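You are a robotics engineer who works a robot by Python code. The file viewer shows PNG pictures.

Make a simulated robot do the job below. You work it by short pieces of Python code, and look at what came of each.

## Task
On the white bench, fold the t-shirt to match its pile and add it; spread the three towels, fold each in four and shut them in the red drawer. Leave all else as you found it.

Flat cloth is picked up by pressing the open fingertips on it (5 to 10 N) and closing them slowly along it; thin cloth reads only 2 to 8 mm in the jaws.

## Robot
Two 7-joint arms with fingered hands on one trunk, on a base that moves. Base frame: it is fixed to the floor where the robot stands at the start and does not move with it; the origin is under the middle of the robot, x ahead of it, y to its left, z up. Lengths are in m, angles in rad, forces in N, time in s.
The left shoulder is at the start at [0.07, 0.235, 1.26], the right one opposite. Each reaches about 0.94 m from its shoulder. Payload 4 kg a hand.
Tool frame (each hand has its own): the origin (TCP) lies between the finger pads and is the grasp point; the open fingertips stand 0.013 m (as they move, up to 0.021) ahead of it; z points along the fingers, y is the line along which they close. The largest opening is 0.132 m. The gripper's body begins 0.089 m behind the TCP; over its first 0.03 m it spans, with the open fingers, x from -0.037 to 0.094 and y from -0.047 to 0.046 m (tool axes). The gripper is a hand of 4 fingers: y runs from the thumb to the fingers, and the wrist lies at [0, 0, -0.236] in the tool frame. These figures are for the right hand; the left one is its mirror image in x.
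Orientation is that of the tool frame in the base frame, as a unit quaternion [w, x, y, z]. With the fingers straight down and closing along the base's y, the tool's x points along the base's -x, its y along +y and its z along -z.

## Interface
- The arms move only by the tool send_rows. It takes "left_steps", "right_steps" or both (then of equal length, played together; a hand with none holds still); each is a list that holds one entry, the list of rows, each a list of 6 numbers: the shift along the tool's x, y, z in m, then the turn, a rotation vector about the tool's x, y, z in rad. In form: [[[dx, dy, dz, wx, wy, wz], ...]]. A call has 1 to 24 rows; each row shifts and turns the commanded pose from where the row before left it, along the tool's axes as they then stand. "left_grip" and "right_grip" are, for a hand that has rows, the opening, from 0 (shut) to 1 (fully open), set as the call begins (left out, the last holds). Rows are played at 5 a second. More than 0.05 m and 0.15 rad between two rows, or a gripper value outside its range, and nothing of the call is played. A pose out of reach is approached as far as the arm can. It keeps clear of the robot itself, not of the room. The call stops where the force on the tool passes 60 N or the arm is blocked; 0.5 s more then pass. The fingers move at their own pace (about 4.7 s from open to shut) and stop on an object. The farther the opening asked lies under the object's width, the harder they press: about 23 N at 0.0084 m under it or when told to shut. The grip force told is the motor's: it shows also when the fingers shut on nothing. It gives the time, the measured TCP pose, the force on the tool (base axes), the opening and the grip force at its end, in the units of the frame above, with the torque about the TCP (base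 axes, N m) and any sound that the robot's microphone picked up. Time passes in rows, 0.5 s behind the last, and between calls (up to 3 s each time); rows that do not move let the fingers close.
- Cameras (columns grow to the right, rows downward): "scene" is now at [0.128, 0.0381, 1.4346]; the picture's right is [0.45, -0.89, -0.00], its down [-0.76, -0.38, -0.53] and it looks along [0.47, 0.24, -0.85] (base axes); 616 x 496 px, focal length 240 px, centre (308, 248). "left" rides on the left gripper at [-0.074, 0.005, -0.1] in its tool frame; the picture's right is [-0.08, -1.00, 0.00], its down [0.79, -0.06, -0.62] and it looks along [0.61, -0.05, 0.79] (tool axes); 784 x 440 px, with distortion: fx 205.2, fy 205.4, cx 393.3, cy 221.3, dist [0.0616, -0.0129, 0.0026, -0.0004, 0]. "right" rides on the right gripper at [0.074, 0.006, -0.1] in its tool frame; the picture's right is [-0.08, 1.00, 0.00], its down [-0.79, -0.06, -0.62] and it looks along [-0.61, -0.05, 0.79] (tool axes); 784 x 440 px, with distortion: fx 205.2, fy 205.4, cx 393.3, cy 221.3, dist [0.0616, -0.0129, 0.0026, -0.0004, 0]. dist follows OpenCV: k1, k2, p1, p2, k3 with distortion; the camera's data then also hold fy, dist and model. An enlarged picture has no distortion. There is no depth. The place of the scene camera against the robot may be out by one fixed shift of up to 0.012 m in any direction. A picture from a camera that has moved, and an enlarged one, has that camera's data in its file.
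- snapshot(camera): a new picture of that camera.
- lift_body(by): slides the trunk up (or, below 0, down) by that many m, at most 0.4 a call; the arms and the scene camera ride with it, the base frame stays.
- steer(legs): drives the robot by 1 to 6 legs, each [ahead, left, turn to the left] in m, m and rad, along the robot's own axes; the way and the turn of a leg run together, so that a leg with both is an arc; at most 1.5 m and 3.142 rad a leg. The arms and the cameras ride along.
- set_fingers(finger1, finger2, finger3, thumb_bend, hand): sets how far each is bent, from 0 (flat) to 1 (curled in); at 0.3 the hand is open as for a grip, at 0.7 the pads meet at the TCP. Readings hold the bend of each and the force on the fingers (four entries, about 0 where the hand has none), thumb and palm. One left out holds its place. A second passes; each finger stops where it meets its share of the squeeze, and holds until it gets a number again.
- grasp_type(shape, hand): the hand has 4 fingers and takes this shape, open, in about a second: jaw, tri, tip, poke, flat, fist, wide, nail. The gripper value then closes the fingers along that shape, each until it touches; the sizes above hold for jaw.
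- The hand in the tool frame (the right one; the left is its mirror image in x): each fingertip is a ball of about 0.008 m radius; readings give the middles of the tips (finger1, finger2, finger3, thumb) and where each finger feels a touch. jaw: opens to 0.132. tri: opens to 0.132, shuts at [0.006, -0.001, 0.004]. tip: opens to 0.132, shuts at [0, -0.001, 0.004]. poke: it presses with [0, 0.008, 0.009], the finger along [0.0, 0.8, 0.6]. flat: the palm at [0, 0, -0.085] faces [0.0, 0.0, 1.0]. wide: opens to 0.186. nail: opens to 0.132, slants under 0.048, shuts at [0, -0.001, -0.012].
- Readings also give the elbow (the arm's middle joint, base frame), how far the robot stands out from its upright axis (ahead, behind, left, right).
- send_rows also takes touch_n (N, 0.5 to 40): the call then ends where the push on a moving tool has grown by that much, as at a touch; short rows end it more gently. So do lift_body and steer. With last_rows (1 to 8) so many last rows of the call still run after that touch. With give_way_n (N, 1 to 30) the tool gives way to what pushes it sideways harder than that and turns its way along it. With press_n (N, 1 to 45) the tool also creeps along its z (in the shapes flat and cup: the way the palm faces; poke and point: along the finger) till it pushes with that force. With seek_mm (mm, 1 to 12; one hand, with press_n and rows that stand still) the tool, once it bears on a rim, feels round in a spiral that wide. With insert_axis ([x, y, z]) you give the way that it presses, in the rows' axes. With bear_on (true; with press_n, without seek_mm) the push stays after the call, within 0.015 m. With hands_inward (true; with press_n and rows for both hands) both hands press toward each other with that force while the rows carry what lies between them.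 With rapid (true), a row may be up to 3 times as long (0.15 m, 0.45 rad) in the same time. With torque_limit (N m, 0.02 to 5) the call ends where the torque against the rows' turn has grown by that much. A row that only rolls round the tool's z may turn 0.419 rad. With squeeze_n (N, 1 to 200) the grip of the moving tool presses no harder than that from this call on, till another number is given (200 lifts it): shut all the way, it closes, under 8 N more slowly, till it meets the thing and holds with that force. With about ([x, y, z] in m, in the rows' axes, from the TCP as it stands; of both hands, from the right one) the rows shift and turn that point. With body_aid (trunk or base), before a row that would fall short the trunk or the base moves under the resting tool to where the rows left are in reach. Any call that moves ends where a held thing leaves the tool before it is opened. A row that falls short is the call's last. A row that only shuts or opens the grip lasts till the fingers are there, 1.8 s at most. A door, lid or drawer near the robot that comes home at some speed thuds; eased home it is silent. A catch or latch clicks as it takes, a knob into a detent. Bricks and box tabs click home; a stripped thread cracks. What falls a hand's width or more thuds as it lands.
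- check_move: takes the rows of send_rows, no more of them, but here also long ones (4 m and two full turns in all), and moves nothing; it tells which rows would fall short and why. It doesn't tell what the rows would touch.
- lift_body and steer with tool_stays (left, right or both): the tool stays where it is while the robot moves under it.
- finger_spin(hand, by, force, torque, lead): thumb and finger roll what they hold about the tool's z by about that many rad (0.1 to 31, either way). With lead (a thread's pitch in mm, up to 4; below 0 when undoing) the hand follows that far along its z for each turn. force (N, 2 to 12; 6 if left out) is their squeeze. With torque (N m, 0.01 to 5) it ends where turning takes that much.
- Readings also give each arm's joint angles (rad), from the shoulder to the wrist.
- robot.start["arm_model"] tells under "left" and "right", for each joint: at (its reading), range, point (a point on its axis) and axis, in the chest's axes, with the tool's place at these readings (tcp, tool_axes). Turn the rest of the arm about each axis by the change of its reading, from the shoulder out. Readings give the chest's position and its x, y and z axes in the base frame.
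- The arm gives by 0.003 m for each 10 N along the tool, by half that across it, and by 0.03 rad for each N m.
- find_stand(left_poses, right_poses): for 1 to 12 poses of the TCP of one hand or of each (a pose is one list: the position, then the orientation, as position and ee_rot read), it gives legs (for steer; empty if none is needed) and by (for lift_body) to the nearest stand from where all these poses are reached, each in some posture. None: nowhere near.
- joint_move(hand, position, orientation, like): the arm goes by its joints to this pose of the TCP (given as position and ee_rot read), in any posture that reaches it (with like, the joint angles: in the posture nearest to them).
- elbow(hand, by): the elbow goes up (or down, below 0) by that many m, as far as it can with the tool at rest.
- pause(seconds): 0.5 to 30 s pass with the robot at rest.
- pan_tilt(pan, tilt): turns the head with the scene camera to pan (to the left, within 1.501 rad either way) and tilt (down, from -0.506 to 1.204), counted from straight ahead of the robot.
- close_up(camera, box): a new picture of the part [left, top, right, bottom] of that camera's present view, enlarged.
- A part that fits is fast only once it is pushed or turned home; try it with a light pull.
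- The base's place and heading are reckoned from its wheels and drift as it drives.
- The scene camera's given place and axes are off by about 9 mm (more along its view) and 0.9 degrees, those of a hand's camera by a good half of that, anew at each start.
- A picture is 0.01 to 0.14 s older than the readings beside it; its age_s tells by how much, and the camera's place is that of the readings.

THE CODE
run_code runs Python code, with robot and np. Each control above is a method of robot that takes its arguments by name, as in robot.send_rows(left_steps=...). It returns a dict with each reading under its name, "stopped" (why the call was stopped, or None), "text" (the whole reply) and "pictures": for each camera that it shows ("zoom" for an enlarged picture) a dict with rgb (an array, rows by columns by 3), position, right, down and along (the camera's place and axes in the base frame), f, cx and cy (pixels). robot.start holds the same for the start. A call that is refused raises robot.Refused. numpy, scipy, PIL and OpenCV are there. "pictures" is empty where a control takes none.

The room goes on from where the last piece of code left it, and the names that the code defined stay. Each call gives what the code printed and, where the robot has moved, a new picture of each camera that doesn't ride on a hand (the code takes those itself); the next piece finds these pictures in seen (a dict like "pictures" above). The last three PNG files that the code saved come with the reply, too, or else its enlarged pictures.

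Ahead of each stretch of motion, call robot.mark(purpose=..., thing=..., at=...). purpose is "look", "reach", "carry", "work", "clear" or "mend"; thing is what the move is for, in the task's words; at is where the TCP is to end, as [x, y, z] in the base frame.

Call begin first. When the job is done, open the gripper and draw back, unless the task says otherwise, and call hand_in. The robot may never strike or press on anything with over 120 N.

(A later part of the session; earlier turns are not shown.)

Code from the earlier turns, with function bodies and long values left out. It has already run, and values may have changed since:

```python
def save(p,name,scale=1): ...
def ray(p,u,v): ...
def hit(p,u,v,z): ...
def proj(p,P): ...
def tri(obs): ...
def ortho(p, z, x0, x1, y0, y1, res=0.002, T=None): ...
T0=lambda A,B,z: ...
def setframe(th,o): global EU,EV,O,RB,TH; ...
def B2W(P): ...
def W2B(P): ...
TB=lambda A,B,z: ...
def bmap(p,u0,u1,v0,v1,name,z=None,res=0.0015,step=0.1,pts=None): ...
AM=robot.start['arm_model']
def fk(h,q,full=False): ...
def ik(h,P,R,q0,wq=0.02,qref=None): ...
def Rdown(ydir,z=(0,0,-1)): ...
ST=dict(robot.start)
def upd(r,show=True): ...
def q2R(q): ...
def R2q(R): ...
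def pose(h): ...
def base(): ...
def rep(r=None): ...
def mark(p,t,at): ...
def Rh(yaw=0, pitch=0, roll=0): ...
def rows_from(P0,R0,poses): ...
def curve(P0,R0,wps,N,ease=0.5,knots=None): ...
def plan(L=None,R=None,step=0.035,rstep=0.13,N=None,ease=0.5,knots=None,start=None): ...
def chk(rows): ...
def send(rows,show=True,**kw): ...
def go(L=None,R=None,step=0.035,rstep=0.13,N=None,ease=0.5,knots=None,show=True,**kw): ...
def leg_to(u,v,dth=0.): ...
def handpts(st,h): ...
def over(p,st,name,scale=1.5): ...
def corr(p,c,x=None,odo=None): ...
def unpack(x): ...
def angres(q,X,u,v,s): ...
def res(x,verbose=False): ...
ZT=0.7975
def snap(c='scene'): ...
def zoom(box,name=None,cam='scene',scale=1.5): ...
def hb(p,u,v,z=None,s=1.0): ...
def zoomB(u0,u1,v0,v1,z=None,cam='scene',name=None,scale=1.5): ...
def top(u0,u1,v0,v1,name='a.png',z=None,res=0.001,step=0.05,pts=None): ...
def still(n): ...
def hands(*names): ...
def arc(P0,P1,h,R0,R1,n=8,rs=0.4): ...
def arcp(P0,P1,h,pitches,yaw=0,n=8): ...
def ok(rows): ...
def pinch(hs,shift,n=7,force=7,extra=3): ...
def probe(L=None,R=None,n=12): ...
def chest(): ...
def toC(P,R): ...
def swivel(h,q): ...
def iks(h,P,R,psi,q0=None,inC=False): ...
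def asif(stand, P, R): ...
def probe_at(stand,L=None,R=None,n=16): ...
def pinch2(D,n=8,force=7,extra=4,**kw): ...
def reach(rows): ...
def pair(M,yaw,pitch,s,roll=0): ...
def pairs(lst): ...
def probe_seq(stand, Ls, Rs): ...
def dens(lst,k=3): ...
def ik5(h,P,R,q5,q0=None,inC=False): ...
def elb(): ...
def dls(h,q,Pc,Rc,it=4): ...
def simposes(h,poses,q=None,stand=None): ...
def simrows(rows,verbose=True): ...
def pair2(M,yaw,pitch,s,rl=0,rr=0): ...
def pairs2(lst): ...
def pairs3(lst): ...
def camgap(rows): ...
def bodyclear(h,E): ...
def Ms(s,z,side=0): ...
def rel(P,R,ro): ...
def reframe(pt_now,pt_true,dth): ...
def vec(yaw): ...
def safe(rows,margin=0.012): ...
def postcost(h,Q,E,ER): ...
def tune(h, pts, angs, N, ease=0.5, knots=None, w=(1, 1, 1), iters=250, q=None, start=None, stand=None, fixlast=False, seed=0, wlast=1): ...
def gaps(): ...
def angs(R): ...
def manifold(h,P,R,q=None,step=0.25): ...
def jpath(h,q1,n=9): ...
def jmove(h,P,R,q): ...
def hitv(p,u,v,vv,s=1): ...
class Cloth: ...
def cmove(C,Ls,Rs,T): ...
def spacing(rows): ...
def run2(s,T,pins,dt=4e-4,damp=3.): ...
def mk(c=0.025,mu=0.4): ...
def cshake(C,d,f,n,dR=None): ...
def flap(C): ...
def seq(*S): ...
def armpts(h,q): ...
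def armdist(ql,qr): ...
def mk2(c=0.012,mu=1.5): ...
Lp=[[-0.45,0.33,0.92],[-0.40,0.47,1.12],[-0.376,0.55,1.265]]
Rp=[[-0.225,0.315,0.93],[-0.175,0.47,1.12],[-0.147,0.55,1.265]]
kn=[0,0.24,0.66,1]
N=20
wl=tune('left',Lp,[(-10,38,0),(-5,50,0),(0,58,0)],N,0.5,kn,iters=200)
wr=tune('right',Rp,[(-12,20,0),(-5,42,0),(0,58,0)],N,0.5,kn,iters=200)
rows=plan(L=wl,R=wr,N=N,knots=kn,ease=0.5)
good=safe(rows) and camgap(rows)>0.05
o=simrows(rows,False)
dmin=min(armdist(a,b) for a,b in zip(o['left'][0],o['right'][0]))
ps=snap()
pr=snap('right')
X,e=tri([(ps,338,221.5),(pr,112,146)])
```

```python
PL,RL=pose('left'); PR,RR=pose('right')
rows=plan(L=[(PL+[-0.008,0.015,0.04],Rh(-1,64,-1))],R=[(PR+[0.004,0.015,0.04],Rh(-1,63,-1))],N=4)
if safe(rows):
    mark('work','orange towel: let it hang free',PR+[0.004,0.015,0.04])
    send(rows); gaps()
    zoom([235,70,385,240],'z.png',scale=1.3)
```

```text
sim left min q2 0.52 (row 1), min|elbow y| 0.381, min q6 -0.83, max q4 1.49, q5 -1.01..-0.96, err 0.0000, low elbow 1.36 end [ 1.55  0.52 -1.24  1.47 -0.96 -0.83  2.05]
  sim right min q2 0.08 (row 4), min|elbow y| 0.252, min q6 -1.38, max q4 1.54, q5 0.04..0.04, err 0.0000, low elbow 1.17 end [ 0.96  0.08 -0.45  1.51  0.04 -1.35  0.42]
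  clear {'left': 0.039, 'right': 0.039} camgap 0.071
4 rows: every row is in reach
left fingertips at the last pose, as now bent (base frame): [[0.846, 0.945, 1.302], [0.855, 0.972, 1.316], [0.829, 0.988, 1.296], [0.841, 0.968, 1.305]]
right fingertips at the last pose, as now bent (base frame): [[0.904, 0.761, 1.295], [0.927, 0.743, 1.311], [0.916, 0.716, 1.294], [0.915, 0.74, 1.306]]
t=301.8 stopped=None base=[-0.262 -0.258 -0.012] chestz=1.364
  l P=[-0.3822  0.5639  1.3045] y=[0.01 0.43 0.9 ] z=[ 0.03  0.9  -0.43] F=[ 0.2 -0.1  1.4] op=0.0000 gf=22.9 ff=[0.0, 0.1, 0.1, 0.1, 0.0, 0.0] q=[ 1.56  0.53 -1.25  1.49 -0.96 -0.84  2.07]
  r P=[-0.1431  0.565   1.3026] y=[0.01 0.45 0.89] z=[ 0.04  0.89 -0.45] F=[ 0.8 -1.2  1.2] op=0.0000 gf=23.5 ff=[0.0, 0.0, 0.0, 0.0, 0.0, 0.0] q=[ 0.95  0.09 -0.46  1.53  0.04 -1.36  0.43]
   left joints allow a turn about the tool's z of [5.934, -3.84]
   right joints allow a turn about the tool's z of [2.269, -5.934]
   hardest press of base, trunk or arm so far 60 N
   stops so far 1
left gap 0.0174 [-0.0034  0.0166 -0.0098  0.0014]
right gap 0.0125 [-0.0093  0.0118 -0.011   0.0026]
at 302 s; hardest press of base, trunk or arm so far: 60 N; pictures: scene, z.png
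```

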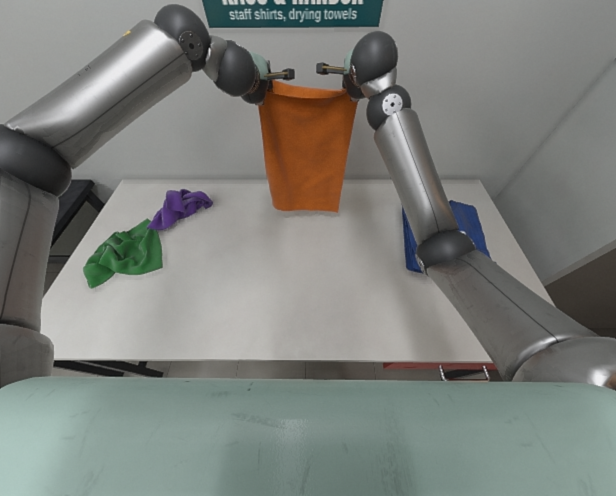

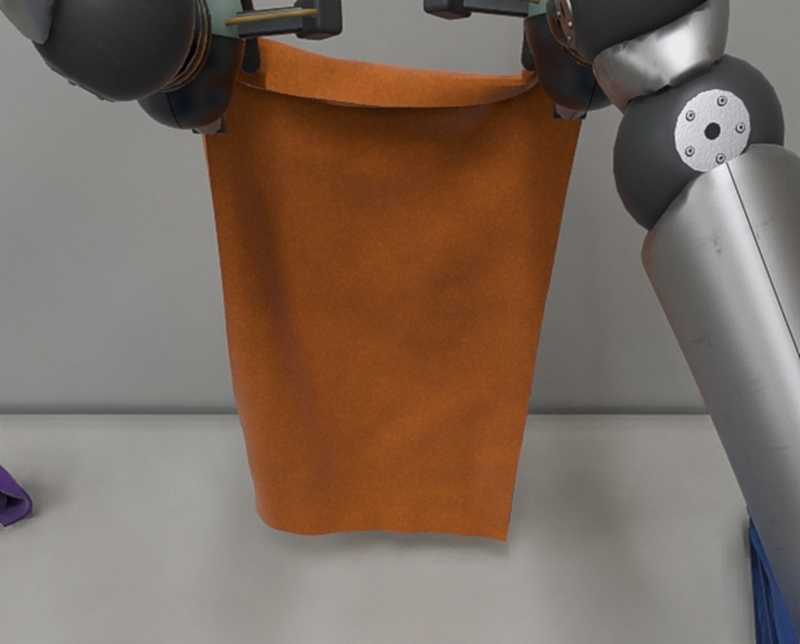

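```python
prof=[(0.535,1.262),(0.46,1.205),(0.33,1.08),(0.19,0.935),(0.105,0.842)]
Lp=[[-0.382,v_,z_] for v_,z_ in prof]; Rp=[[-0.143,v_,z_] for v_,z_ in prof]
kn=[0,0.1,0.25,0.52,0.82,1]; N=22
A=[(0,60,0),(0,56,0),(0,48,0),(0,36,0),(0,25,0)]
wl=tune('left',Lp,A,N,0.5,kn,iters=250)
wr=tune('right',Rp,A,N,0.5,kn,iters=250)
rows=plan(L=wl,R=wr,N=N,knots=kn,ease=0.5)
good=safe(rows) and camgap(rows)>0.05
o=simrows(rows,False); dmin=min(armdist(a,b) for a,b in zip(o['left'][0],o['right'][0])); print(dmin,good)
print(armpts('left',o['left'][0][-1]).round(2)); print(armpts('right',o['right'][0][-1]).round(2))
```

```text
left cost 0.15 [[-1.0, 62.0, 0.0], [-0.0, 61.0, -3.0], [-5.0, 54.0, -3.0], [-1.0, 41.0, -3.0], [-0.0, 27.0, -2.0]] end q [ 0.87  0.73 -1.77  2.18 -0.9  -1.24  2.62]
right cost 0.08 [[-1.0, 61.0, -0.0], [-2.0, 57.0, -0.0], [-1.0, 48.0, -0.0], [2.0, 34.0, 1.0], [-1.0, 23.0, 1.0]] end q [-0.03  0.64 -0.97  2.18  0.23 -1.41  0.87]
  sim left min q2 0.53 (row 1), min|elbow y| 0.386, min q6 -1.32, max q4 2.28, q5 -1.15..-0.90, err 0.0000, low elbow 1.18 end [ 0.87  0.73 -1.77  2.18 -0.9  -1.24  2.62]
  sim right min q2 0.09 (row 1), min|elbow y| 0.255, min q6 -1.56, max q4 2.27, q5 0.04..0.23, err 0.0000, low elbow 1.06 end [-0.03  0.64 -0.97  2.18  0.23 -1.41  0.87]
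  clear {'left': 0.039, 'right': 0.039} camgap 0.078
22 rows: every row is in reach
left fingertips at the last pose, as now bent (base frame): [[0.409, 0.8, 0.842], [0.424, 0.828, 0.843], [0.389, 0.842, 0.838], [0.406, 0.823, 0.843]]
right fingertips at the last pose, as now bent (base frame): [[0.462, 0.615, 0.84], [0.491, 0.6, 0.842], [0.475, 0.571, 0.84], [0.479, 0.596, 0.846]]
0.23615648722421115 True
[[-0.42 -0.18  1.36]
 [-0.5  -0.18  1.36]
 [-0.56 -0.12  1.31]
 [-0.7   0.03  1.18]
 [-0.43  0.04  1.1 ]
 [-0.39 -0.    1.05]
 [-0.39  0.02  1.  ]
 [-0.38  0.11  0.84]]
[[-0.1  -0.19  1.36]
 [-0.03 -0.19  1.36]
 [ 0.04 -0.19  1.28]
 [ 0.16 -0.18  1.07]
 [-0.08 -0.04  1.05]
 [-0.14  0.01  1.06]
 [-0.14  0.03  1.01]
 [-0.14  0.11  0.84]]
at 304 s; hardest press of base, trunk or arm so far: 60 N; pictures: scene
```

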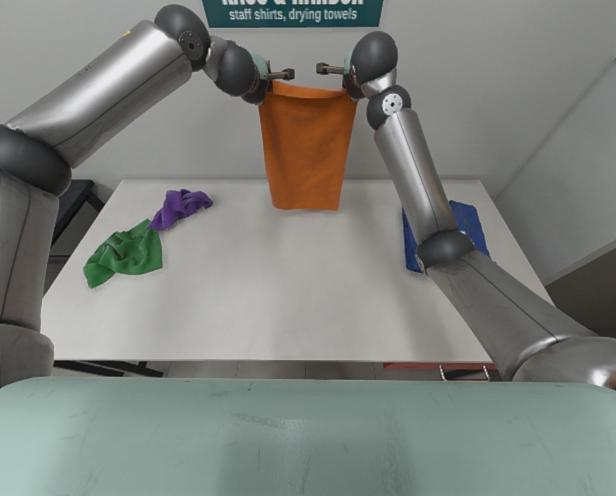

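```python
mark('work','orange towel: lay it out flat',Rp[-1])
send(rows); gaps()
top(-0.55,0.05,-0.03,0.68,'a.png',res=0.0008); hands('h.png')
```

```text
t=309.5 stopped=None base=[-0.261 -0.258 -0.012] chestz=1.364
  l P=[-0.3804  0.1054  0.8428] y=[0.   0.89 0.45] z=[ 0.05  0.45 -0.89] F=[-0.5 -0.2  1.3] op=0.0000 gf=23.2 ff=[0.1, 0.1, 0.0, 0.0, 0.0, 0.1] q=[ 0.77  0.75 -1.65  2.18 -0.88 -1.26  2.51]
  r P=[-0.1425  0.1038  0.844 ] y=[0.01 0.92 0.38] z=[-0.01  0.38 -0.92] F=[ 0.3 -0.2  0.3] op=0.0000 gf=23.3 ff=[0.0, 0.1, 0.0, 0.0, 0.0, 0.0] q=[-0.06  0.62 -0.94  2.19  0.22 -1.42  0.85]
   left joints allow a turn about the tool's z of [6.283, -3.491]
   right joints allow a turn about the tool's z of [3.316, -5.411]
   hardest press of base, trunk or arm so far 60 N
   stops so far 1
left gap 0.0193 [-0.0034  0.0166 -0.0098 -0.0005]
right gap 0.0120 [-0.0106  0.0102 -0.011   0.0013]
at 310 s; hardest press of base, trunk or arm so far: 60 N; pictures: scene, a.png, h.png
```

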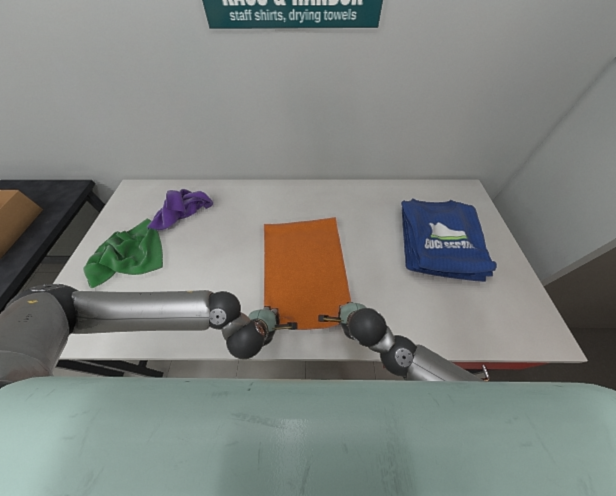

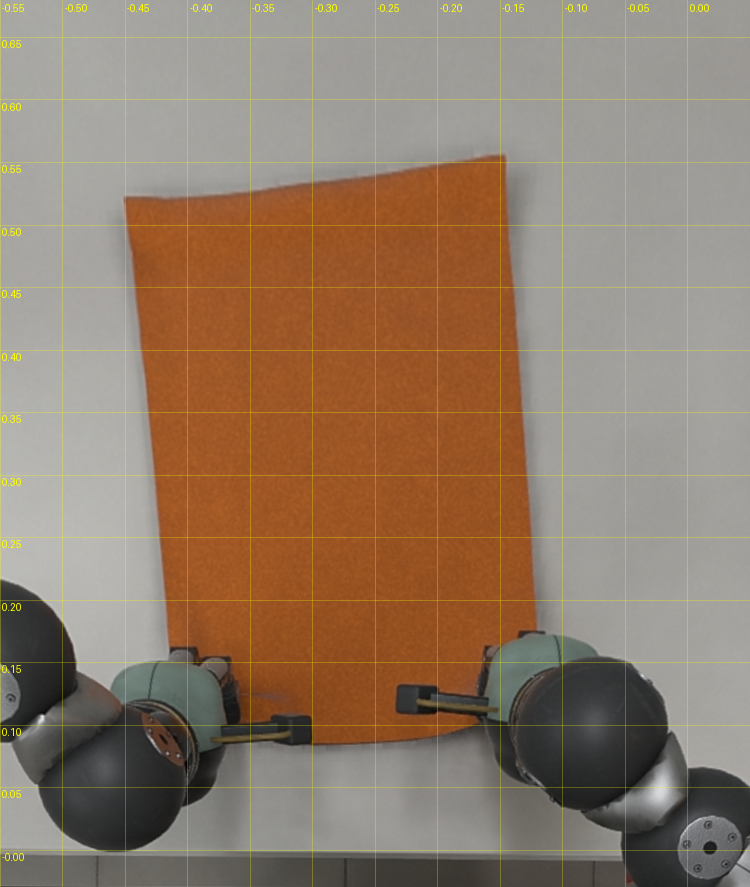

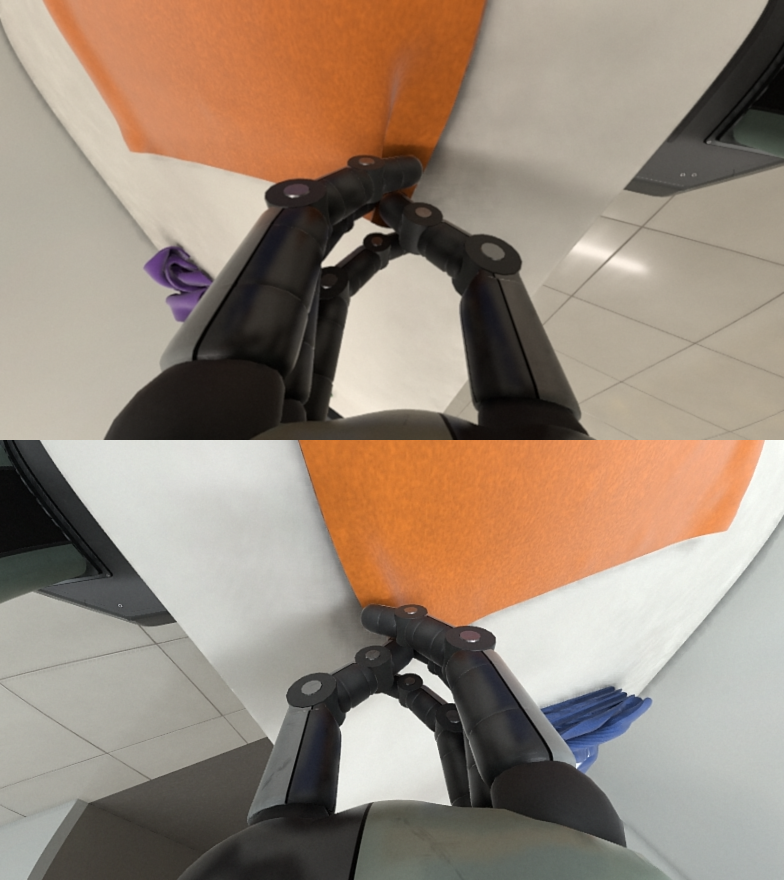

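```python
PL,RL=pose('left'); PR,RR=pose('right')
aL,aR=angs(RL),angs(RR)
kn=[0,0.35,0.6,1]; N=12
wl=[(PL+[-0.003,-0.004,-0.008],RL),(PL+[-0.018,-0.03,0.005],RL),(PL+[-0.05,-0.01,0.11],Rh(-5,32,0))]
wr=[(PR+[0.003,-0.004,-0.008],RR),(PR+[0.018,-0.03,0.005],RR),(PR+[0.05,-0.01,0.11],Rh(0,28,0))]
rows=plan(L=wl,R=wr,N=N,knots=kn,ease=0.3)
if safe(rows):
    mark('clear','orange towel',wr[-1][0])
    send(rows,left_grip=0.38,right_grip=0.38)
    top(-0.55,0.05,-0.03,0.68,'a.png',res=0.001); zoomB(-1.16,-0.66,0.18,0.78,name='z.png',scale=1.6)
```

```text
sim left min q2 0.12 (row 12), min|elbow y| 0.277, min q6 -1.46, max q4 2.51, q5 -1.47..-0.67, err 0.0422, low elbow 1.04 end [-0.44  0.12  0.05  2.51 -1.47 -1.46  1.47]
  sim right min q2 0.61 (row 1), min|elbow y| 0.415, min q6 -1.57, max q4 2.51, q5 0.22..0.89, err 0.0095, low elbow 1.06 end [ 0.53  0.95 -1.63  2.51  0.89 -1.57  0.7 ]
  clear {'left': 0.039, 'right': 0.039} camgap 0.085
12 rows: left hand would fall short: row 12 (row 12: joint 4 at its end (1 is at the shoulder); short by 0.016 m and 0.017 rad; the last pose is in reach with the trunk moved by 0.05 m; with body_aid the robot looks for a place from which the rows are in reach)
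right hand would fall short: row 12 (row 12: joint 4 at its end (1 is at the shoulder); short by 0.011 m and 0.0 rad; the last pose is in reach with the trunk moved by 0.05 m; with body_aid the robot looks for a place from which the rows are in reach)
left fingertips at the last pose, as now bent (base frame): [[0.382, 0.844, 0.951], [0.398, 0.871, 0.954], [0.366, 0.887, 0.948], [0.38, 0.867, 0.953]]
right fingertips at the last pose, as now bent (base frame): [[0.467, 0.564, 0.95], [0.496, 0.55, 0.953], [0.481, 0.521, 0.95], [0.484, 0.546, 0.956]]
at 310 s; hardest press of base, trunk or arm so far: 60 N; pictures: scene
```

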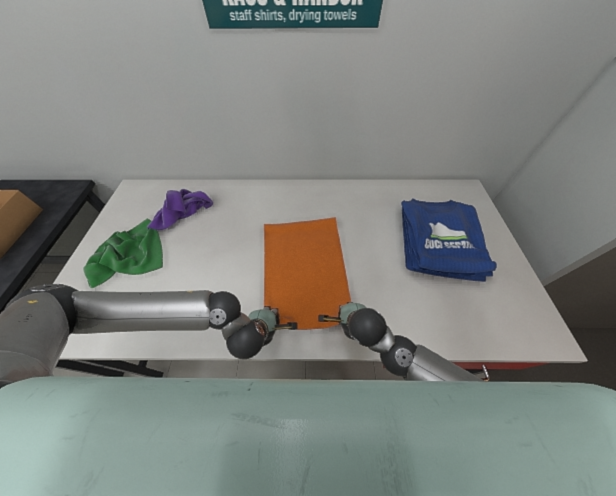

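```python
kn=[0,0.33,0.55,0.72,1]; N=14
wl=[(PL+[-0.003,-0.004,-0.008],RL),(PL+[-0.018,-0.028,0.004],RL),(PL+[-0.035,-0.01,0.055],Rh(-3,28,-2)),(PL+[-0.07,0.09,0.115],Rh(-5,30,0))]
wr=[(PR+[0.003,-0.004,-0.008],RR),(PR+[0.018,-0.028,0.004],RR),(PR+[0.03,-0.01,0.055],Rh(0,24,0)),(PR+[0.03,0.09,0.115],Rh(0,26,0))]
rows=plan(L=wl,R=wr,N=N,knots=kn,ease=0.3)
if safe(rows):
    mark('clear','orange towel',wr[-1][0])
    send(rows,left_grip=0.38,right_grip=0.38)
    top(-0.55,0.05,-0.03,0.68,'a.png',res=0.001); zoomB(-1.16,-0.66,0.18,0.78,name='z.png',scale=1.6)
```

```text
sim left min q2 0.76 (row 1), min|elbow y| 0.450, min q6 -1.28, max q4 2.39, q5 -1.47..-0.67, err 0.0001, low elbow 1.16 end [ 1.    0.94 -1.41  2.3  -1.31 -0.93  2.67]
  sim right min q2 0.38 (row 14), min|elbow y| 0.350, min q6 -1.69, max q4 2.38, q5 0.22..0.31, err 0.0000, low elbow 1.03 end [-0.02  0.38 -0.58  2.28  0.31 -1.69  0.35]
  clear {'left': 0.039, 'right': 0.039} camgap 0.085
14 rows: every row is in reach
left fingertips at the last pose, as now bent (base frame): [[0.471, 0.894, 0.957], [0.487, 0.921, 0.959], [0.454, 0.937, 0.954], [0.468, 0.917, 0.958]]
right fingertips at the last pose, as now bent (base frame): [[0.556, 0.615, 0.955], [0.584, 0.6, 0.957], [0.569, 0.571, 0.955], [0.573, 0.596, 0.961]]
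t=313.3 stopped=None base=[-0.261 -0.258 -0.012] chestz=1.364
  l P=[-0.4511  0.1944  0.9585] y=[0.08 0.86 0.5 ] z=[ 0.05  0.5  -0.87] F=[ 0.2 -0.2  1.3] op=0.0504 gf=0.0 ff=[0.0, 0.1, 0.0, 0.0, 0.0, 0.1] q=[ 1.16  0.94 -1.6   2.32 -1.24 -0.92  2.72]
  r P=[-0.1132  0.1929  0.9594] y=[-0.01  0.9   0.44] z=[ 0.    0.44 -0.9 ] F=[ 0.5 -0.5  0.6] op=0.0495 gf=0.2 ff=[0.0, 0.0, 0.0, 0.0, 0.0, 0.1] q=[-0.01  0.41 -0.6   2.29  0.36 -1.69  0.34]
   left joints allow a turn about the tool's z of [5.934, -0.175]
   right joints allow a turn about the tool's z of [2.967, -3.84]
   hardest press of base, trunk or arm so far 60 N
   stops so far 1
at 313 s; hardest press of base, trunk or arm so far: 60 N; pictures: scene, a.png, z.png
```

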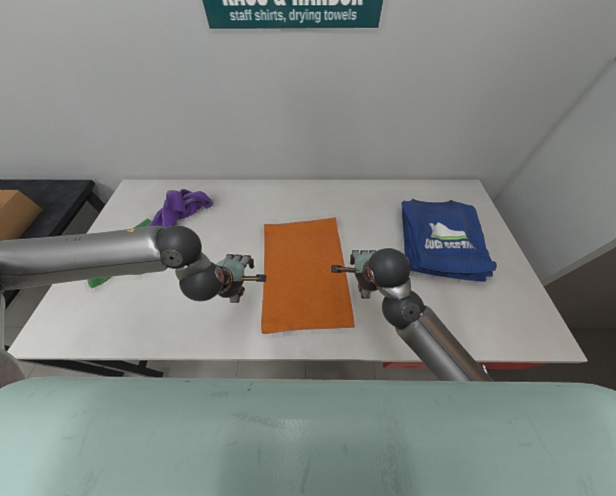

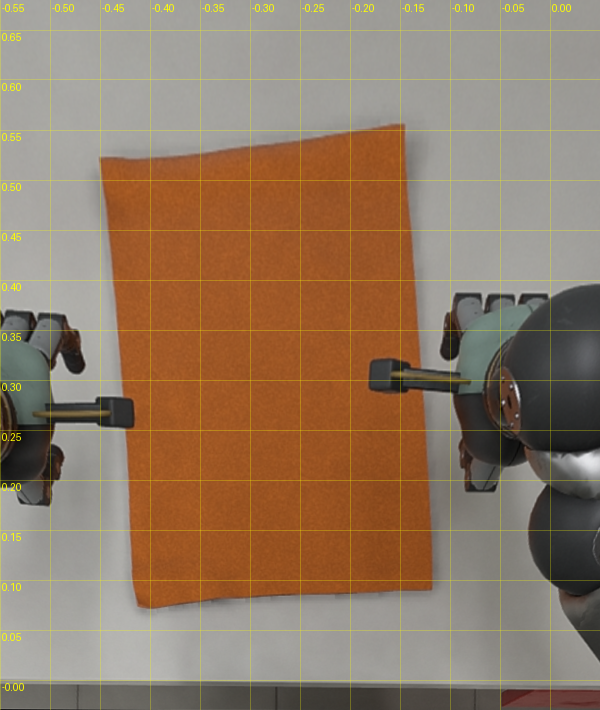

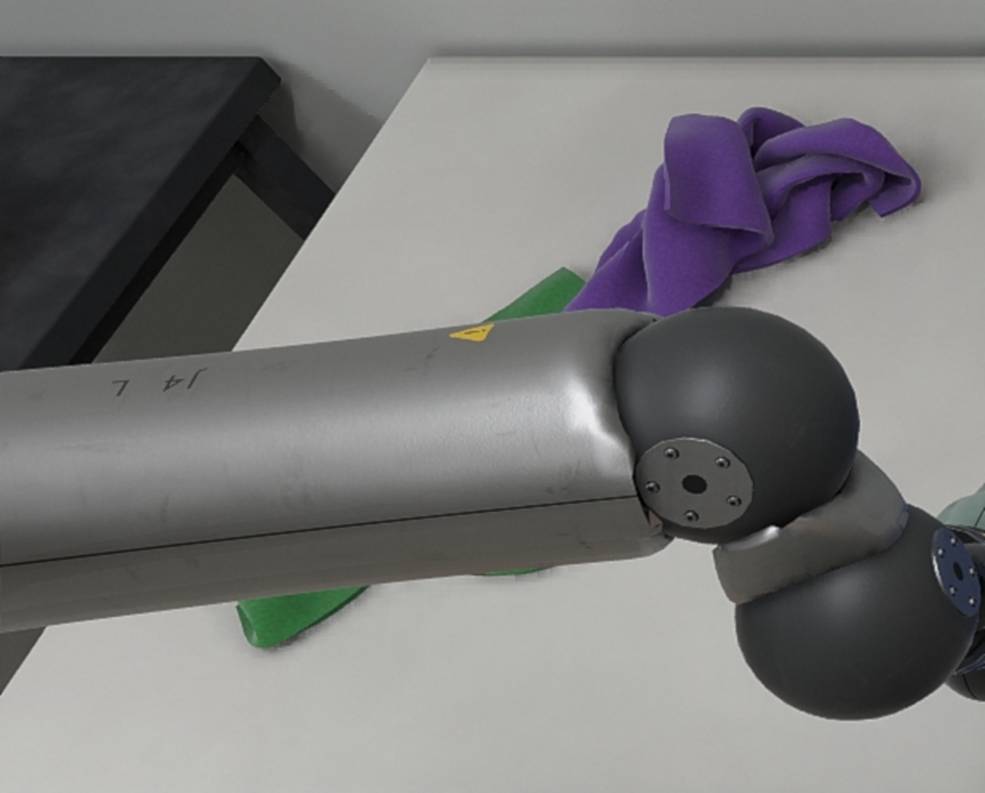

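```python
pA=zoomB(-0.98,-0.68,0.45,0.76,z=0.83)
mark('reach','purple towel',[-0.85,0.3,0.96])
upd(robot.steer(legs=[leg_to(-0.80,-0.19,0.0)]))
pB=zoomB(-0.98,-0.68,0.45,0.76,z=0.83); save(pA,'z.png',1.2); save(pB,'z2.png',1.2)
top(-1.25,-0.35,-0.05,0.85,'a.png',res=0.001)
```

```text
t=316.6 stopped=None base=[-0.8   -0.188  0.   ] chestz=1.364
  l P=[-0.9927  0.2609  0.9586] y=[0.07 0.86 0.5 ] z=[ 0.04  0.5  -0.87] F=[-0.3 -0.   1.2] op=0.0504 gf=0.0 ff=[0.0, 0.1, 0.0, 0.0, 0.0, 0.1] q=[ 1.16  0.93 -1.6   2.32 -1.24 -0.92  2.72]
  r P=[-0.6556  0.2622  0.9586] y=[-0.01  0.9   0.44] z=[-0.    0.44 -0.9 ] F=[ 0.6 -0.5  0.6] op=0.0495 gf=0.2 ff=[0.0, 0.0, 0.1, 0.1, 0.0, 0.0] q=[-0.01  0.41 -0.61  2.29  0.36 -1.69  0.34]
   hardest press of base, trunk or arm so far 60 N
   stops so far 1
at 317 s; hardest press of base, trunk or arm so far: 60 N; pictures: scene, z.png, z2.png, a.png
```

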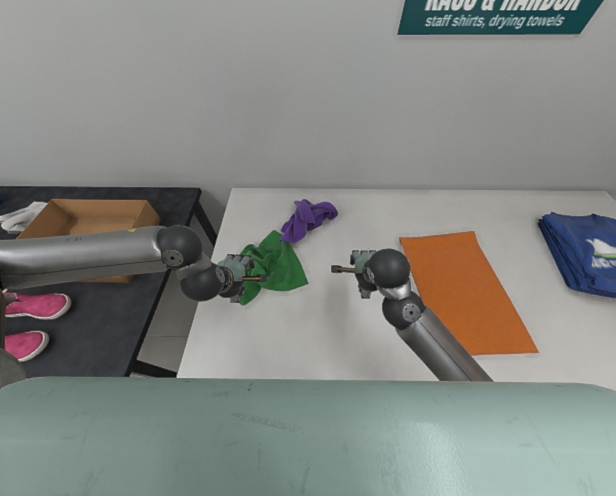

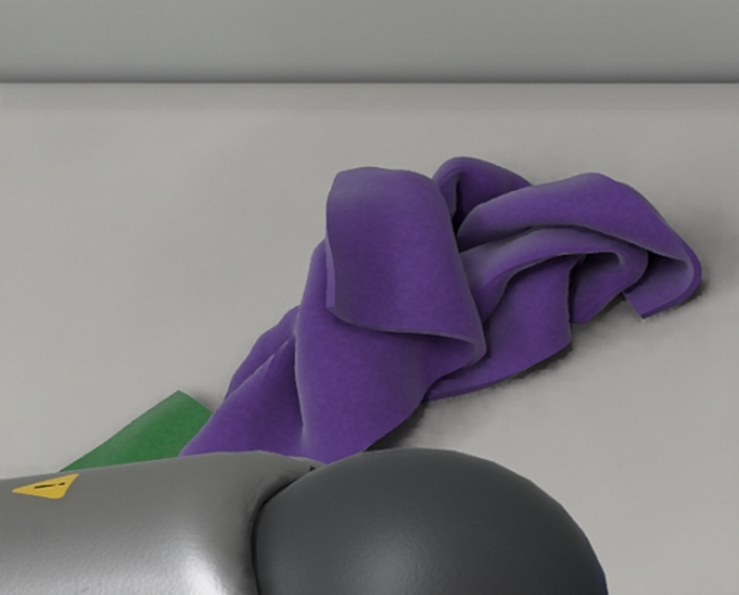

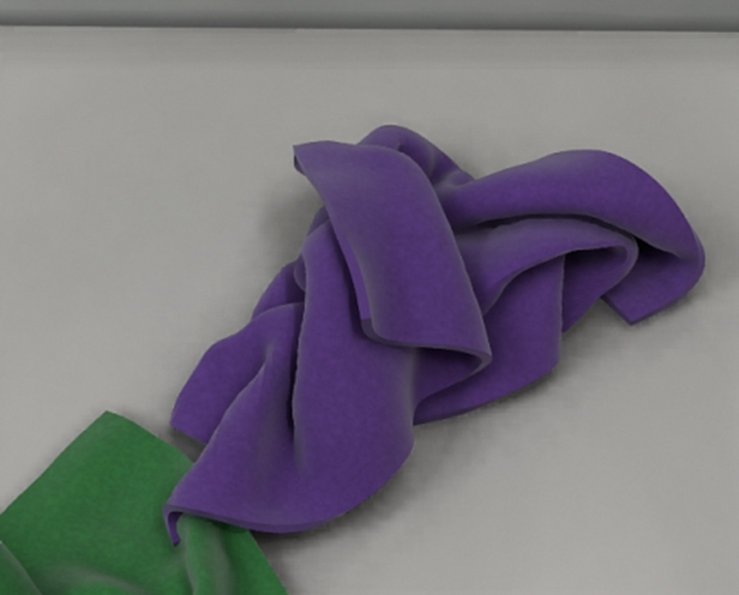

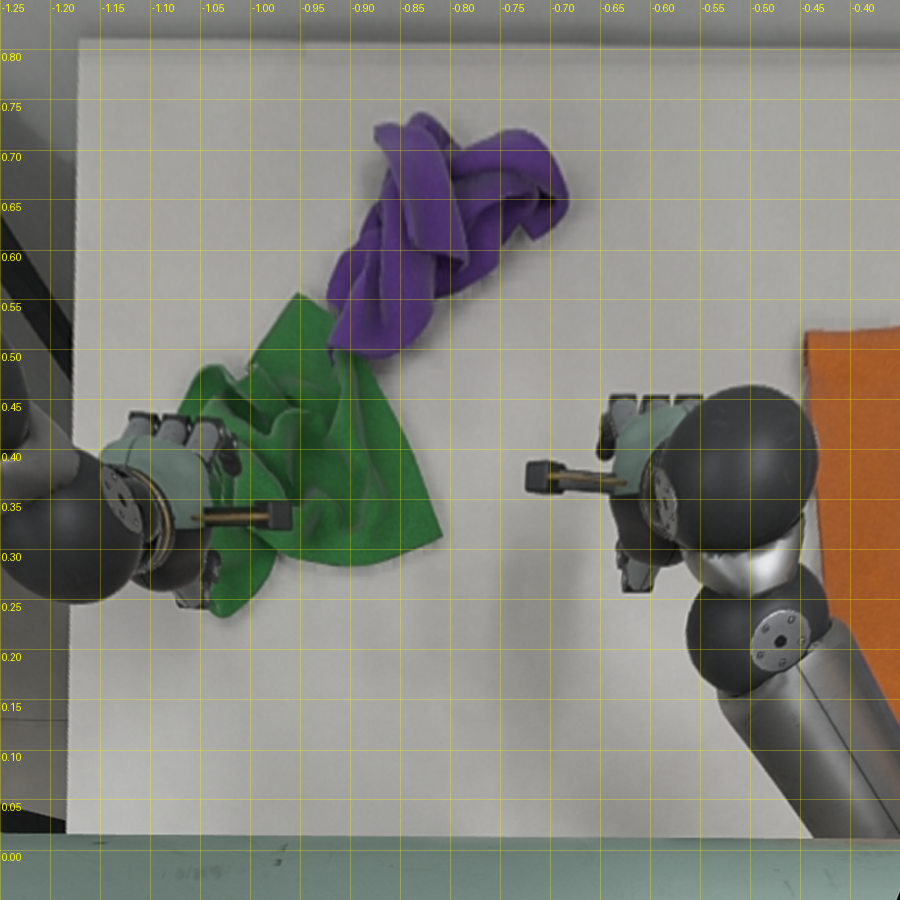

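```python
reframe([-0.446,0.517],[-0.45,0.522],-0.012)
top(-1.08,-0.76,0.26,0.62,'a.png',z=ZT+0.004,res=0.0004,step=0.02)
zoomB(-1.03,-0.85,0.44,0.61,name='z.png',scale=1.3)
```

```text
frame 0.30577380523530845 [0.4134 0.4269 0.    ] base [-0.7959 -0.1869  0.0122]
at 317 s; hardest press of base, trunk or arm so far: 60 N; pictures: a.png, z.png
```

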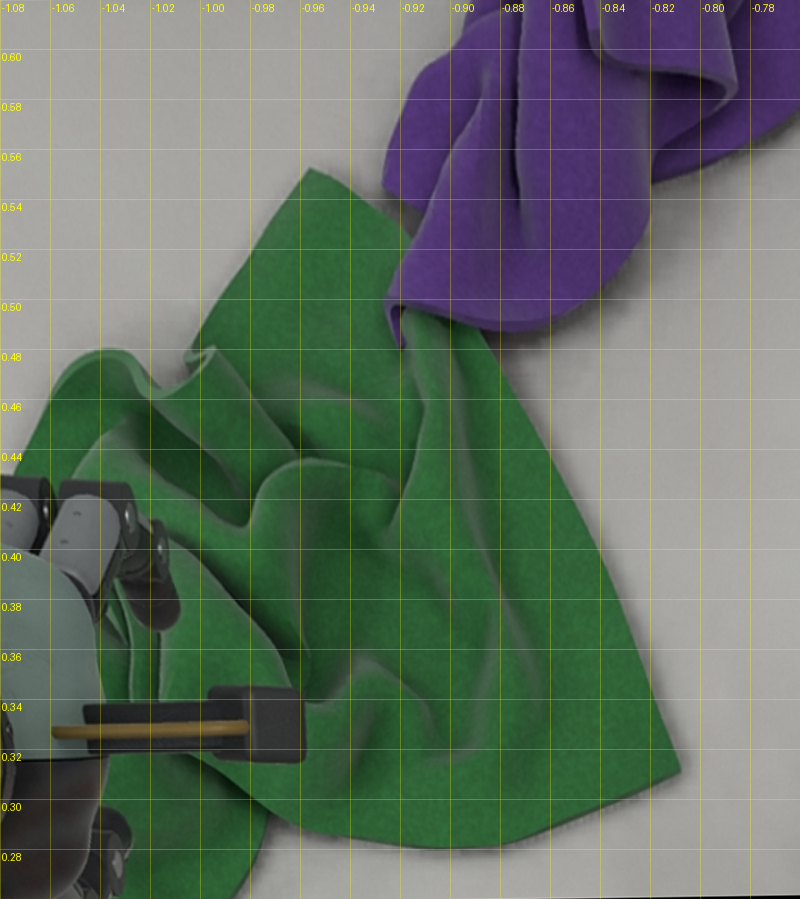

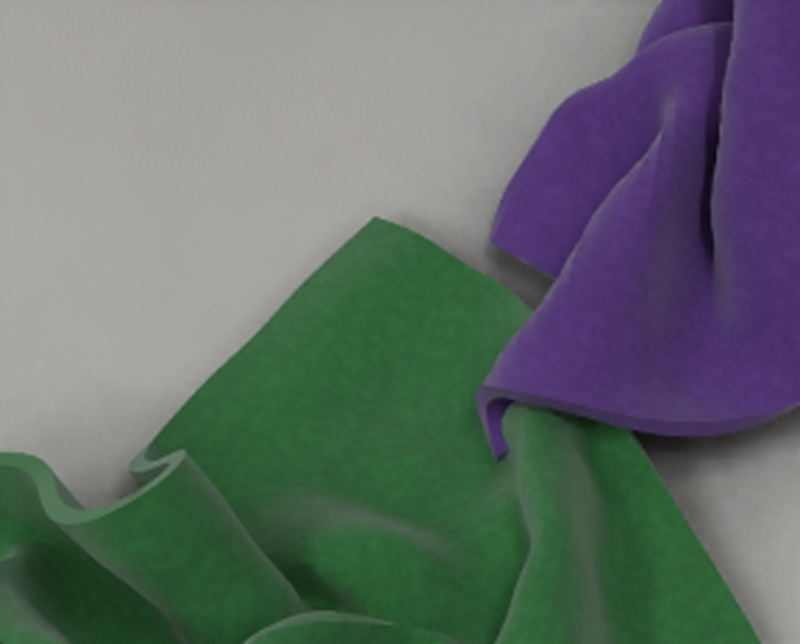

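```python
GB=np.array([-0.956,0.552,ZT]); GA=np.array([-0.807,0.311,ZT])
yL,yR=24,-66; dL,dR=vec(yL),vec(yR)
TL=GB+0.013*np.array([-0.55,-0.835,0])-dL*0.019; TR=GA+0.024*np.array([-0.34,0.94,0])-dR*0.021
print(TL,TR)
PL,RL=pose('left'); PR,RR=pose('right')
Lp=[[-0.975,0.42,0.95],[TL[0],TL[1],0.875],[TL[0],TL[1],0.824]]; Rp=[[-0.77,0.31,0.94],[TR[0],TR[1],0.875],[TR[0],TR[1],0.824]]
kn=[0,0.45,0.85,1]; N=16
wl=tune('left',Lp,[(10,12,0),(yL,-3,0),(yL,-3,0)],N,0.5,kn,iters=200,w=(1,2,1),wlast=4)
wr=tune('right',Rp,[(-35,12,0),(yR,-3,0),(yR,-3,0)],N,0.5,kn,iters=200,w=(1,2,1),wlast=4)
rows=plan(L=wl,R=wr,N=N,knots=kn,ease=0.5)
good=safe(rows)
o=simrows(rows,False); dmin=min(armdist(a,b) for a,b in zip(o['left'][0],o['right'][0])); print(dmin,good)
print(armpts('left',o['left'][0][-1]).round(2)); print(armpts('right',o['right'][0][-1]).round(2))
```

```text
[-0.9554  0.5238  0.7975] [-0.8343  0.325   0.7975]
left cost 4.31 [[4.0, 12.0, -7.0], [31.0, 2.0, -14.0], [25.0, 10.0, -7.0]] end q [ 1.2   0.06 -1.63  0.35 -0.98 -0.07  2.26]
right cost 4.28 [[-43.0, 18.0, 6.0], [-79.0, 10.0, 19.0], [-69.0, 4.0, 19.0]] end q [ 0.2  -0.04 -0.78  1.52  0.49 -1.4   1.49]
  sim left min q2 0.06 (row 16), min|elbow y| 0.224, min q6 -0.85, max q4 2.26, q5 -1.23..-0.98, err 0.0000, low elbow 1.24 end [ 1.2   0.06 -1.63  0.35 -0.98 -0.07  2.26]
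  sim right min q2 -0.04 (row 16), min|elbow y| 0.200, min q6 -1.90, max q4 2.25, q5 0.34..0.67, err 0.0000, low elbow 1.03 end [ 0.2  -0.04 -0.78  1.52  0.49 -1.4   1.49]
  clear {'left': 0.035, 'right': 0.019} camgap 0.093
16 rows: every row is in reach
left fingertips at the last pose, as now bent (base frame): [[0.665, 1.501, 0.828], [0.65, 1.519, 0.825], [0.636, 1.537, 0.823], [0.6, 1.474, 0.815]]
right fingertips at the last pose, as now bent (base frame): [[0.511, 1.311, 0.829], [0.494, 1.296, 0.822], [0.477, 1.282, 0.814], [0.452, 1.348, 0.818]]
0.22462840564392952 True
[[-0.96 -0.12  1.36]
 [-1.03 -0.12  1.36]
 [-1.04 -0.02  1.33]
 [-1.02  0.2   1.24]
 [-0.97  0.46  1.13]
 [-0.97  0.48  1.06]
 [-0.96  0.49  1.  ]
 [-0.96  0.52  0.82]]
[[-0.63 -0.12  1.36]
 [-0.56 -0.12  1.36]
 [-0.56 -0.1   1.26]
 [-0.6  -0.03  1.03]
 [-0.8   0.17  1.03]
 [-0.82  0.25  1.05]
 [-0.82  0.27  1.  ]
 [-0.83  0.33  0.82]]
at 317 s; hardest press of base, trunk or arm so far: 60 N; pictures: scene
```

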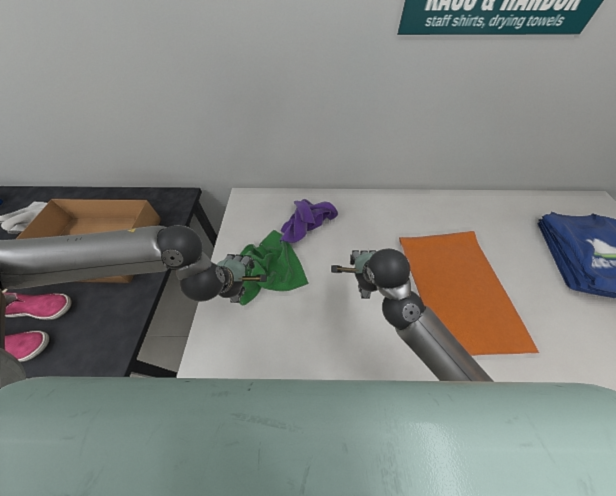

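```python
b=base()
for st in[(-0.84,-0.135,0.0),(-0.85,-0.135,0.12),(-0.84,-0.135,-0.12)]:
    print('stand',st)
    P_,R_=asif(st,[TL[0],TL[1],0.815],Rh(yL,-3,0)); q,e,el=ik5('left',P_,R_,-1.0,[1.2,0.06,-1.63,0.6,-0.98,-0.3,2.26]); print(' L',q.round(2),round(e,4),bodyclear('left',el))
    P_,R_=asif(st,[TR[0],TR[1],0.815],Rh(yR,-3,0))
    for q5 in(0.8,0.4,0,-0.5,-1.0,-1.4):
        q,e,el=ik5('right',P_,R_,q5,[0.3,0.1,-0.8,1.5,q5,-1.4,1.8]); print(' R',q.round(2),round(e,4),bodyclear('right',el))
print(np.array(AM['right']['range']).round(2).tolist())
```

```text
stand (-0.84, -0.135, 0.0)
 L [ 1.21 -0.19 -2.56  0.18 -0.88  0.78  2.83] 0.0019 0.013
 R [ 0.23 -0.09 -0.68  1.47  0.8  -1.74  1.04] 0.0 0.01
 R [ 0.17 -0.1  -0.57  1.52  0.4  -1.72  1.33] 0.0 0.009
 R [ 0.14 -0.13 -0.46  1.54  0.   -1.72  1.62] 0.0 0.006
 R [ 0.14 -0.18 -0.31  1.51 -0.5  -1.73  1.98] 0.0 -0.002
 R [ 0.19 -0.24 -0.17  1.43 -1.   -1.76  2.35] 0.0 -0.012
 R [ 0.25 -0.31 -0.04  1.32 -1.4  -1.81  2.66] 0.0 -0.026
stand (-0.85, -0.135, 0.12)
 L [ 1.25 -0.28 -2.57  0.27 -0.8   0.7   2.9 ] 0.0122 0.004
 R [ 0.16  0.01 -0.59  1.6   0.8  -1.77  1.07] 0.0 0.031
 R [ 0.1  -0.03 -0.47  1.64  0.4  -1.75  1.34] 0.0 0.027
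 R [ 0.06 -0.08 -0.34  1.66  0.   -1.74  1.61] 0.0 0.019
 R [ 0.06 -0.15 -0.17  1.63 -0.5  -1.75  1.95] 0.0 0.006
 R [ 0.11 -0.24 -0.    1.56 -1.   -1.79  2.29] 0.0 -0.008
 R [ 0.18 -0.33  0.16  1.47 -1.4  -1.88  2.56] 0.0 -0.027
stand (-0.84, -0.135, -0.12)
 L [ 1.32  0.14 -2.16  0.61 -1.    0.39  2.75] 0.0 0.039
 R [ 0.27 -0.19 -0.74  1.35  0.8  -1.7   0.99] 0.0 -0.014
 R [ 0.22 -0.18 -0.65  1.41  0.4  -1.7   1.3 ] 0.0 -0.007
 R [ 0.2  -0.19 -0.55  1.43  0.   -1.69  1.61] 0.0 -0.007
 R [ 0.21 -0.22 -0.42  1.4  -0.5  -1.7   1.98] 0.0 -0.012
 R [ 0.26 -0.26 -0.3   1.3  -1.   -1.71  2.39] 0.0 -0.022
 R [ 0.35 -0.29 -0.23  1.17 -1.4  -1.71  2.75] 0.0 -0.03
[[-1.15, 2.97], [-0.4, 2.57], [-2.57, 2.57], [0.03, 2.51], [-1.47, 1.47], [-2.01, 2.01], [-3.0, 3.0]]
at 317 s; hardest press of base, trunk or arm so far: 60 N; pictures: none, as the robot has not moved
```

```python
res=[]
cz=ST['chest position'][2]
for ch in(1.36,1.28,1.2):
  for u_ in(-0.84,-0.88):
    for v_ in(-0.19,-0.14):
      for hd in(0,0.1,0.2):
        st=(u_,v_,hd); dz=cz-ch
        P_,R_=asif(st,[TL[0],TL[1],0.815+dz],Rh(yL,-3,0)); ql,e1,el=ik5('left',P_,R_,-1.0,[1.2,0.2,-1.63,0.9,-0.98,-0.5,2.26]); c1=bodyclear('left',el)
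        P_,R_=asif(st,[TR[0],TR[1],0.815+dz],Rh(yR,-3,0)); qr,e2,er=ik5('right',P_,R_,0.5,[0.3,0.1,-0.8,1.5,0.5,-1.4,1.4]); c2=bodyclear('right',er)
        if e1<1e-3 and e2<1e-3 and ql[3]>0.5 and min(c1,c2)>0.018: print(ch,st,'L',ql.round(2),c1,'R',qr.round(2),c2)
```

```text
1.28 (-0.84, -0.14, 0) L [ 1.5  -0.02 -2.34  0.66 -1.    0.59  2.85] 0.031 R [ 0.28 -0.05 -0.66  1.68  0.5  -1.96  1.34] 0.019
1.28 (-0.88, -0.14, 0) L [ 1.47 -0.13 -2.4   0.54 -1.    0.66  2.89] 0.02 R [ 0.24  0.01 -0.6   1.75  0.5  -1.98  1.27] 0.031
at 317 s; hardest press of base, trunk or arm so far: 60 N; pictures: none, as the robot has not moved
```

```python
st=(-0.85,-0.135,0.012); b=base(); sh=np.array([st[0]-b[0],st[1]-b[1],0]); dz=0.065
Lp=[[-0.99,0.44,0.97],[TL[0],TL[1],0.865+dz],[TL[0],TL[1],0.817+dz]]; Rp=[[-0.79,0.32,0.96],[TR[0],TR[1],0.865+dz],[TR[0],TR[1],0.817+dz]]
kn=[0,0.42,0.85,1]; N=16
wl=tune('left',Lp,[(10,12,0),(yL,-3,0),(yL,-3,0)],N,0.5,kn,iters=200,w=(1,2,2),wlast=6,stand=st,start=(PL+sh,RL))
wr=tune('right',Rp,[(-35,12,0),(yR,-3,0),(yR,-3,0)],N,0.5,kn,iters=200,w=(1,2,2),wlast=6,stand=st,start=(PR+sh,RR))
for h,w,P0,R0 in(('left',wl,PL+sh,RL),('right',wr,PR+sh,RR)):
    Q,E,ER=simposes(h,curve(P0,R0,w,N,0.5,kn),None,st); print(h,bodyclear(h,E),ER.max().round(4),Q[-1].round(2),Q[:,5].min().round(2))
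for q5 in(-1,-0.5,0,0.5):
    P_,R_=asif(st,[TL[0],TL[1],0.815+dz],Rh(yL,-3,0)); ql,e1,el=ik5('left',P_,R_,q5,[1.0,0.2,-0.8,0.9,q5,-0.9,1.2]); print(q5,ql.round(2),round(e1,4),bodyclear('left',el))
```

```text
left cost 1.19 [[-10.0, 16.0, -4.0], [26.0, 0.0, -13.0], [25.0, -1.0, -2.0]] end q [ 1.3  -0.01 -1.6   0.41 -1.3  -0.05  2.41]
right cost 0.51 [[-27.0, 15.0, 11.0], [-66.0, -3.0, 9.0], [-66.0, -3.0, 1.0]] end q [ 0.26  0.01 -0.7   1.69  0.64 -1.93  1.24]
left 0.028 0.0 [ 1.3  -0.01 -1.6   0.41 -1.3  -0.05  2.41] -0.85
right 0.029 0.0 [ 0.26  0.01 -0.7   1.69  0.64 -1.93  1.24] -1.94
-1 [ 0.92 -0.07 -0.11  0.56 -1.   -1.49  1.53] 0.0 0.029
-0.5 [ 0.76 -0.13 -0.04  0.82 -0.5  -1.65  1.04] 0.0 0.021
0 [ 0.72 -0.16 -0.13  0.89 -0.   -1.67  0.61] 0.0 0.015
0.5 [ 0.75 -0.19 -0.2   0.82  0.5  -1.65  0.19] 0.0 0.012
at 317 s; hardest press of base, trunk or arm so far: 60 N; pictures: none, as the robot has not moved
```

```python
mark('reach','green towel: its two corners',[TR[0],TR[1],0.865])
upd(robot.steer(legs=[leg_to(-0.838,-0.13,0.005)]),False)
Lp=[[-0.985,0.44,0.965],[TL[0],TL[1],0.862+dz]]; Rp=[[-0.78,0.32,0.955],[TR[0],TR[1],0.862+dz]]
kn=[0,0.5,1]; N=13
wl=tune('left',Lp,[(5,15,0),(yL,2,-5)],N,0.5,kn,iters=150,w=(1,1,1),wlast=2)
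wr=tune('right',Rp,[(-32,15,5),(yR,-1,6)],N,0.5,kn,iters=150,w=(1,1,1),wlast=2)
rows=plan(L=wl,R=wr,N=N,knots=kn,ease=0.5)
if safe(rows):
    send(rows,False); upd(robot.lift_body(by=-dz))
    zoom([200,40,600,330],'z.png',cam='left',scale=1.1); zoom([200,40,600,330],'z2.png',cam='right',scale=1.1)
```

```text
left cost 0.20 [[-2.0, 19.0, -7.0], [23.0, 5.0, -9.0]] end q [ 1.29  0.35 -1.46  1.07 -1.27 -0.24  2.62]
right cost 0.10 [[-28.0, 17.0, 9.0], [-65.0, -1.0, 10.0]] end q [ 0.26  0.08 -0.8   1.89  0.63 -1.91  1.35]
  sim left min q2 0.35 (row 13), min|elbow y| 0.323, min q6 -0.86, max q4 2.27, q5 -1.27..-1.20, err 0.0000, low elbow 1.28 end [ 1.29  0.35 -1.46  1.07 -1.27 -0.24  2.62]
  sim right min q2 0.08 (row 13), min|elbow y| 0.241, min q6 -1.92, max q4 2.27, q5 0.35..0.63, err 0.0000, low elbow 1.03 end [ 0.26  0.08 -0.8   1.89  0.63 -1.91  1.35]
  clear {'left': 0.039, 'right': 0.039} camgap 0.106
13 rows: every row is in reach
left fingertips at the last pose, as now bent (base frame): [[0.665, 1.497, 0.93], [0.65, 1.515, 0.926], [0.637, 1.533, 0.923], [0.599, 1.471, 0.921]]
right fingertips at the last pose, as now bent (base frame): [[0.511, 1.31, 0.925], [0.495, 1.295, 0.921], [0.478, 1.28, 0.918], [0.45, 1.345, 0.924]]
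t=322.5 stopped=None base=[-0.842 -0.135  0.003] chestz=1.300
  l P=[-0.9536  0.5224  0.8632] y=[-0.39  0.92  0.08] z=[ 0.11  0.13 -0.98] F=[0.5 0.  0.9] op=0.0504 gf=0.0 ff=[0.0, 0.0, 0.1, 0.0, 0.1, 0.1] q=[ 1.29  0.36 -1.46  1.1  -1.28 -0.24  2.64]
  r P=[-0.8331  0.3242  0.8623] y=[ 0.91  0.42 -0.02] z=[-0.09  0.14 -0.99] F=[ 0.  -0.2  0.4] op=0.0495 gf=0.0 ff=[0.1, 0.1, 0.0, 0.0, 0.1, 0.0] q=[ 0.25  0.09 -0.8   1.91  0.63 -1.92  1.36]
   hardest press of base, trunk or arm so far 60 N
   stops so far 1
at 323 s; hardest press of base, trunk or arm so far: 60 N; pictures: scene, z.png, z2.png
```

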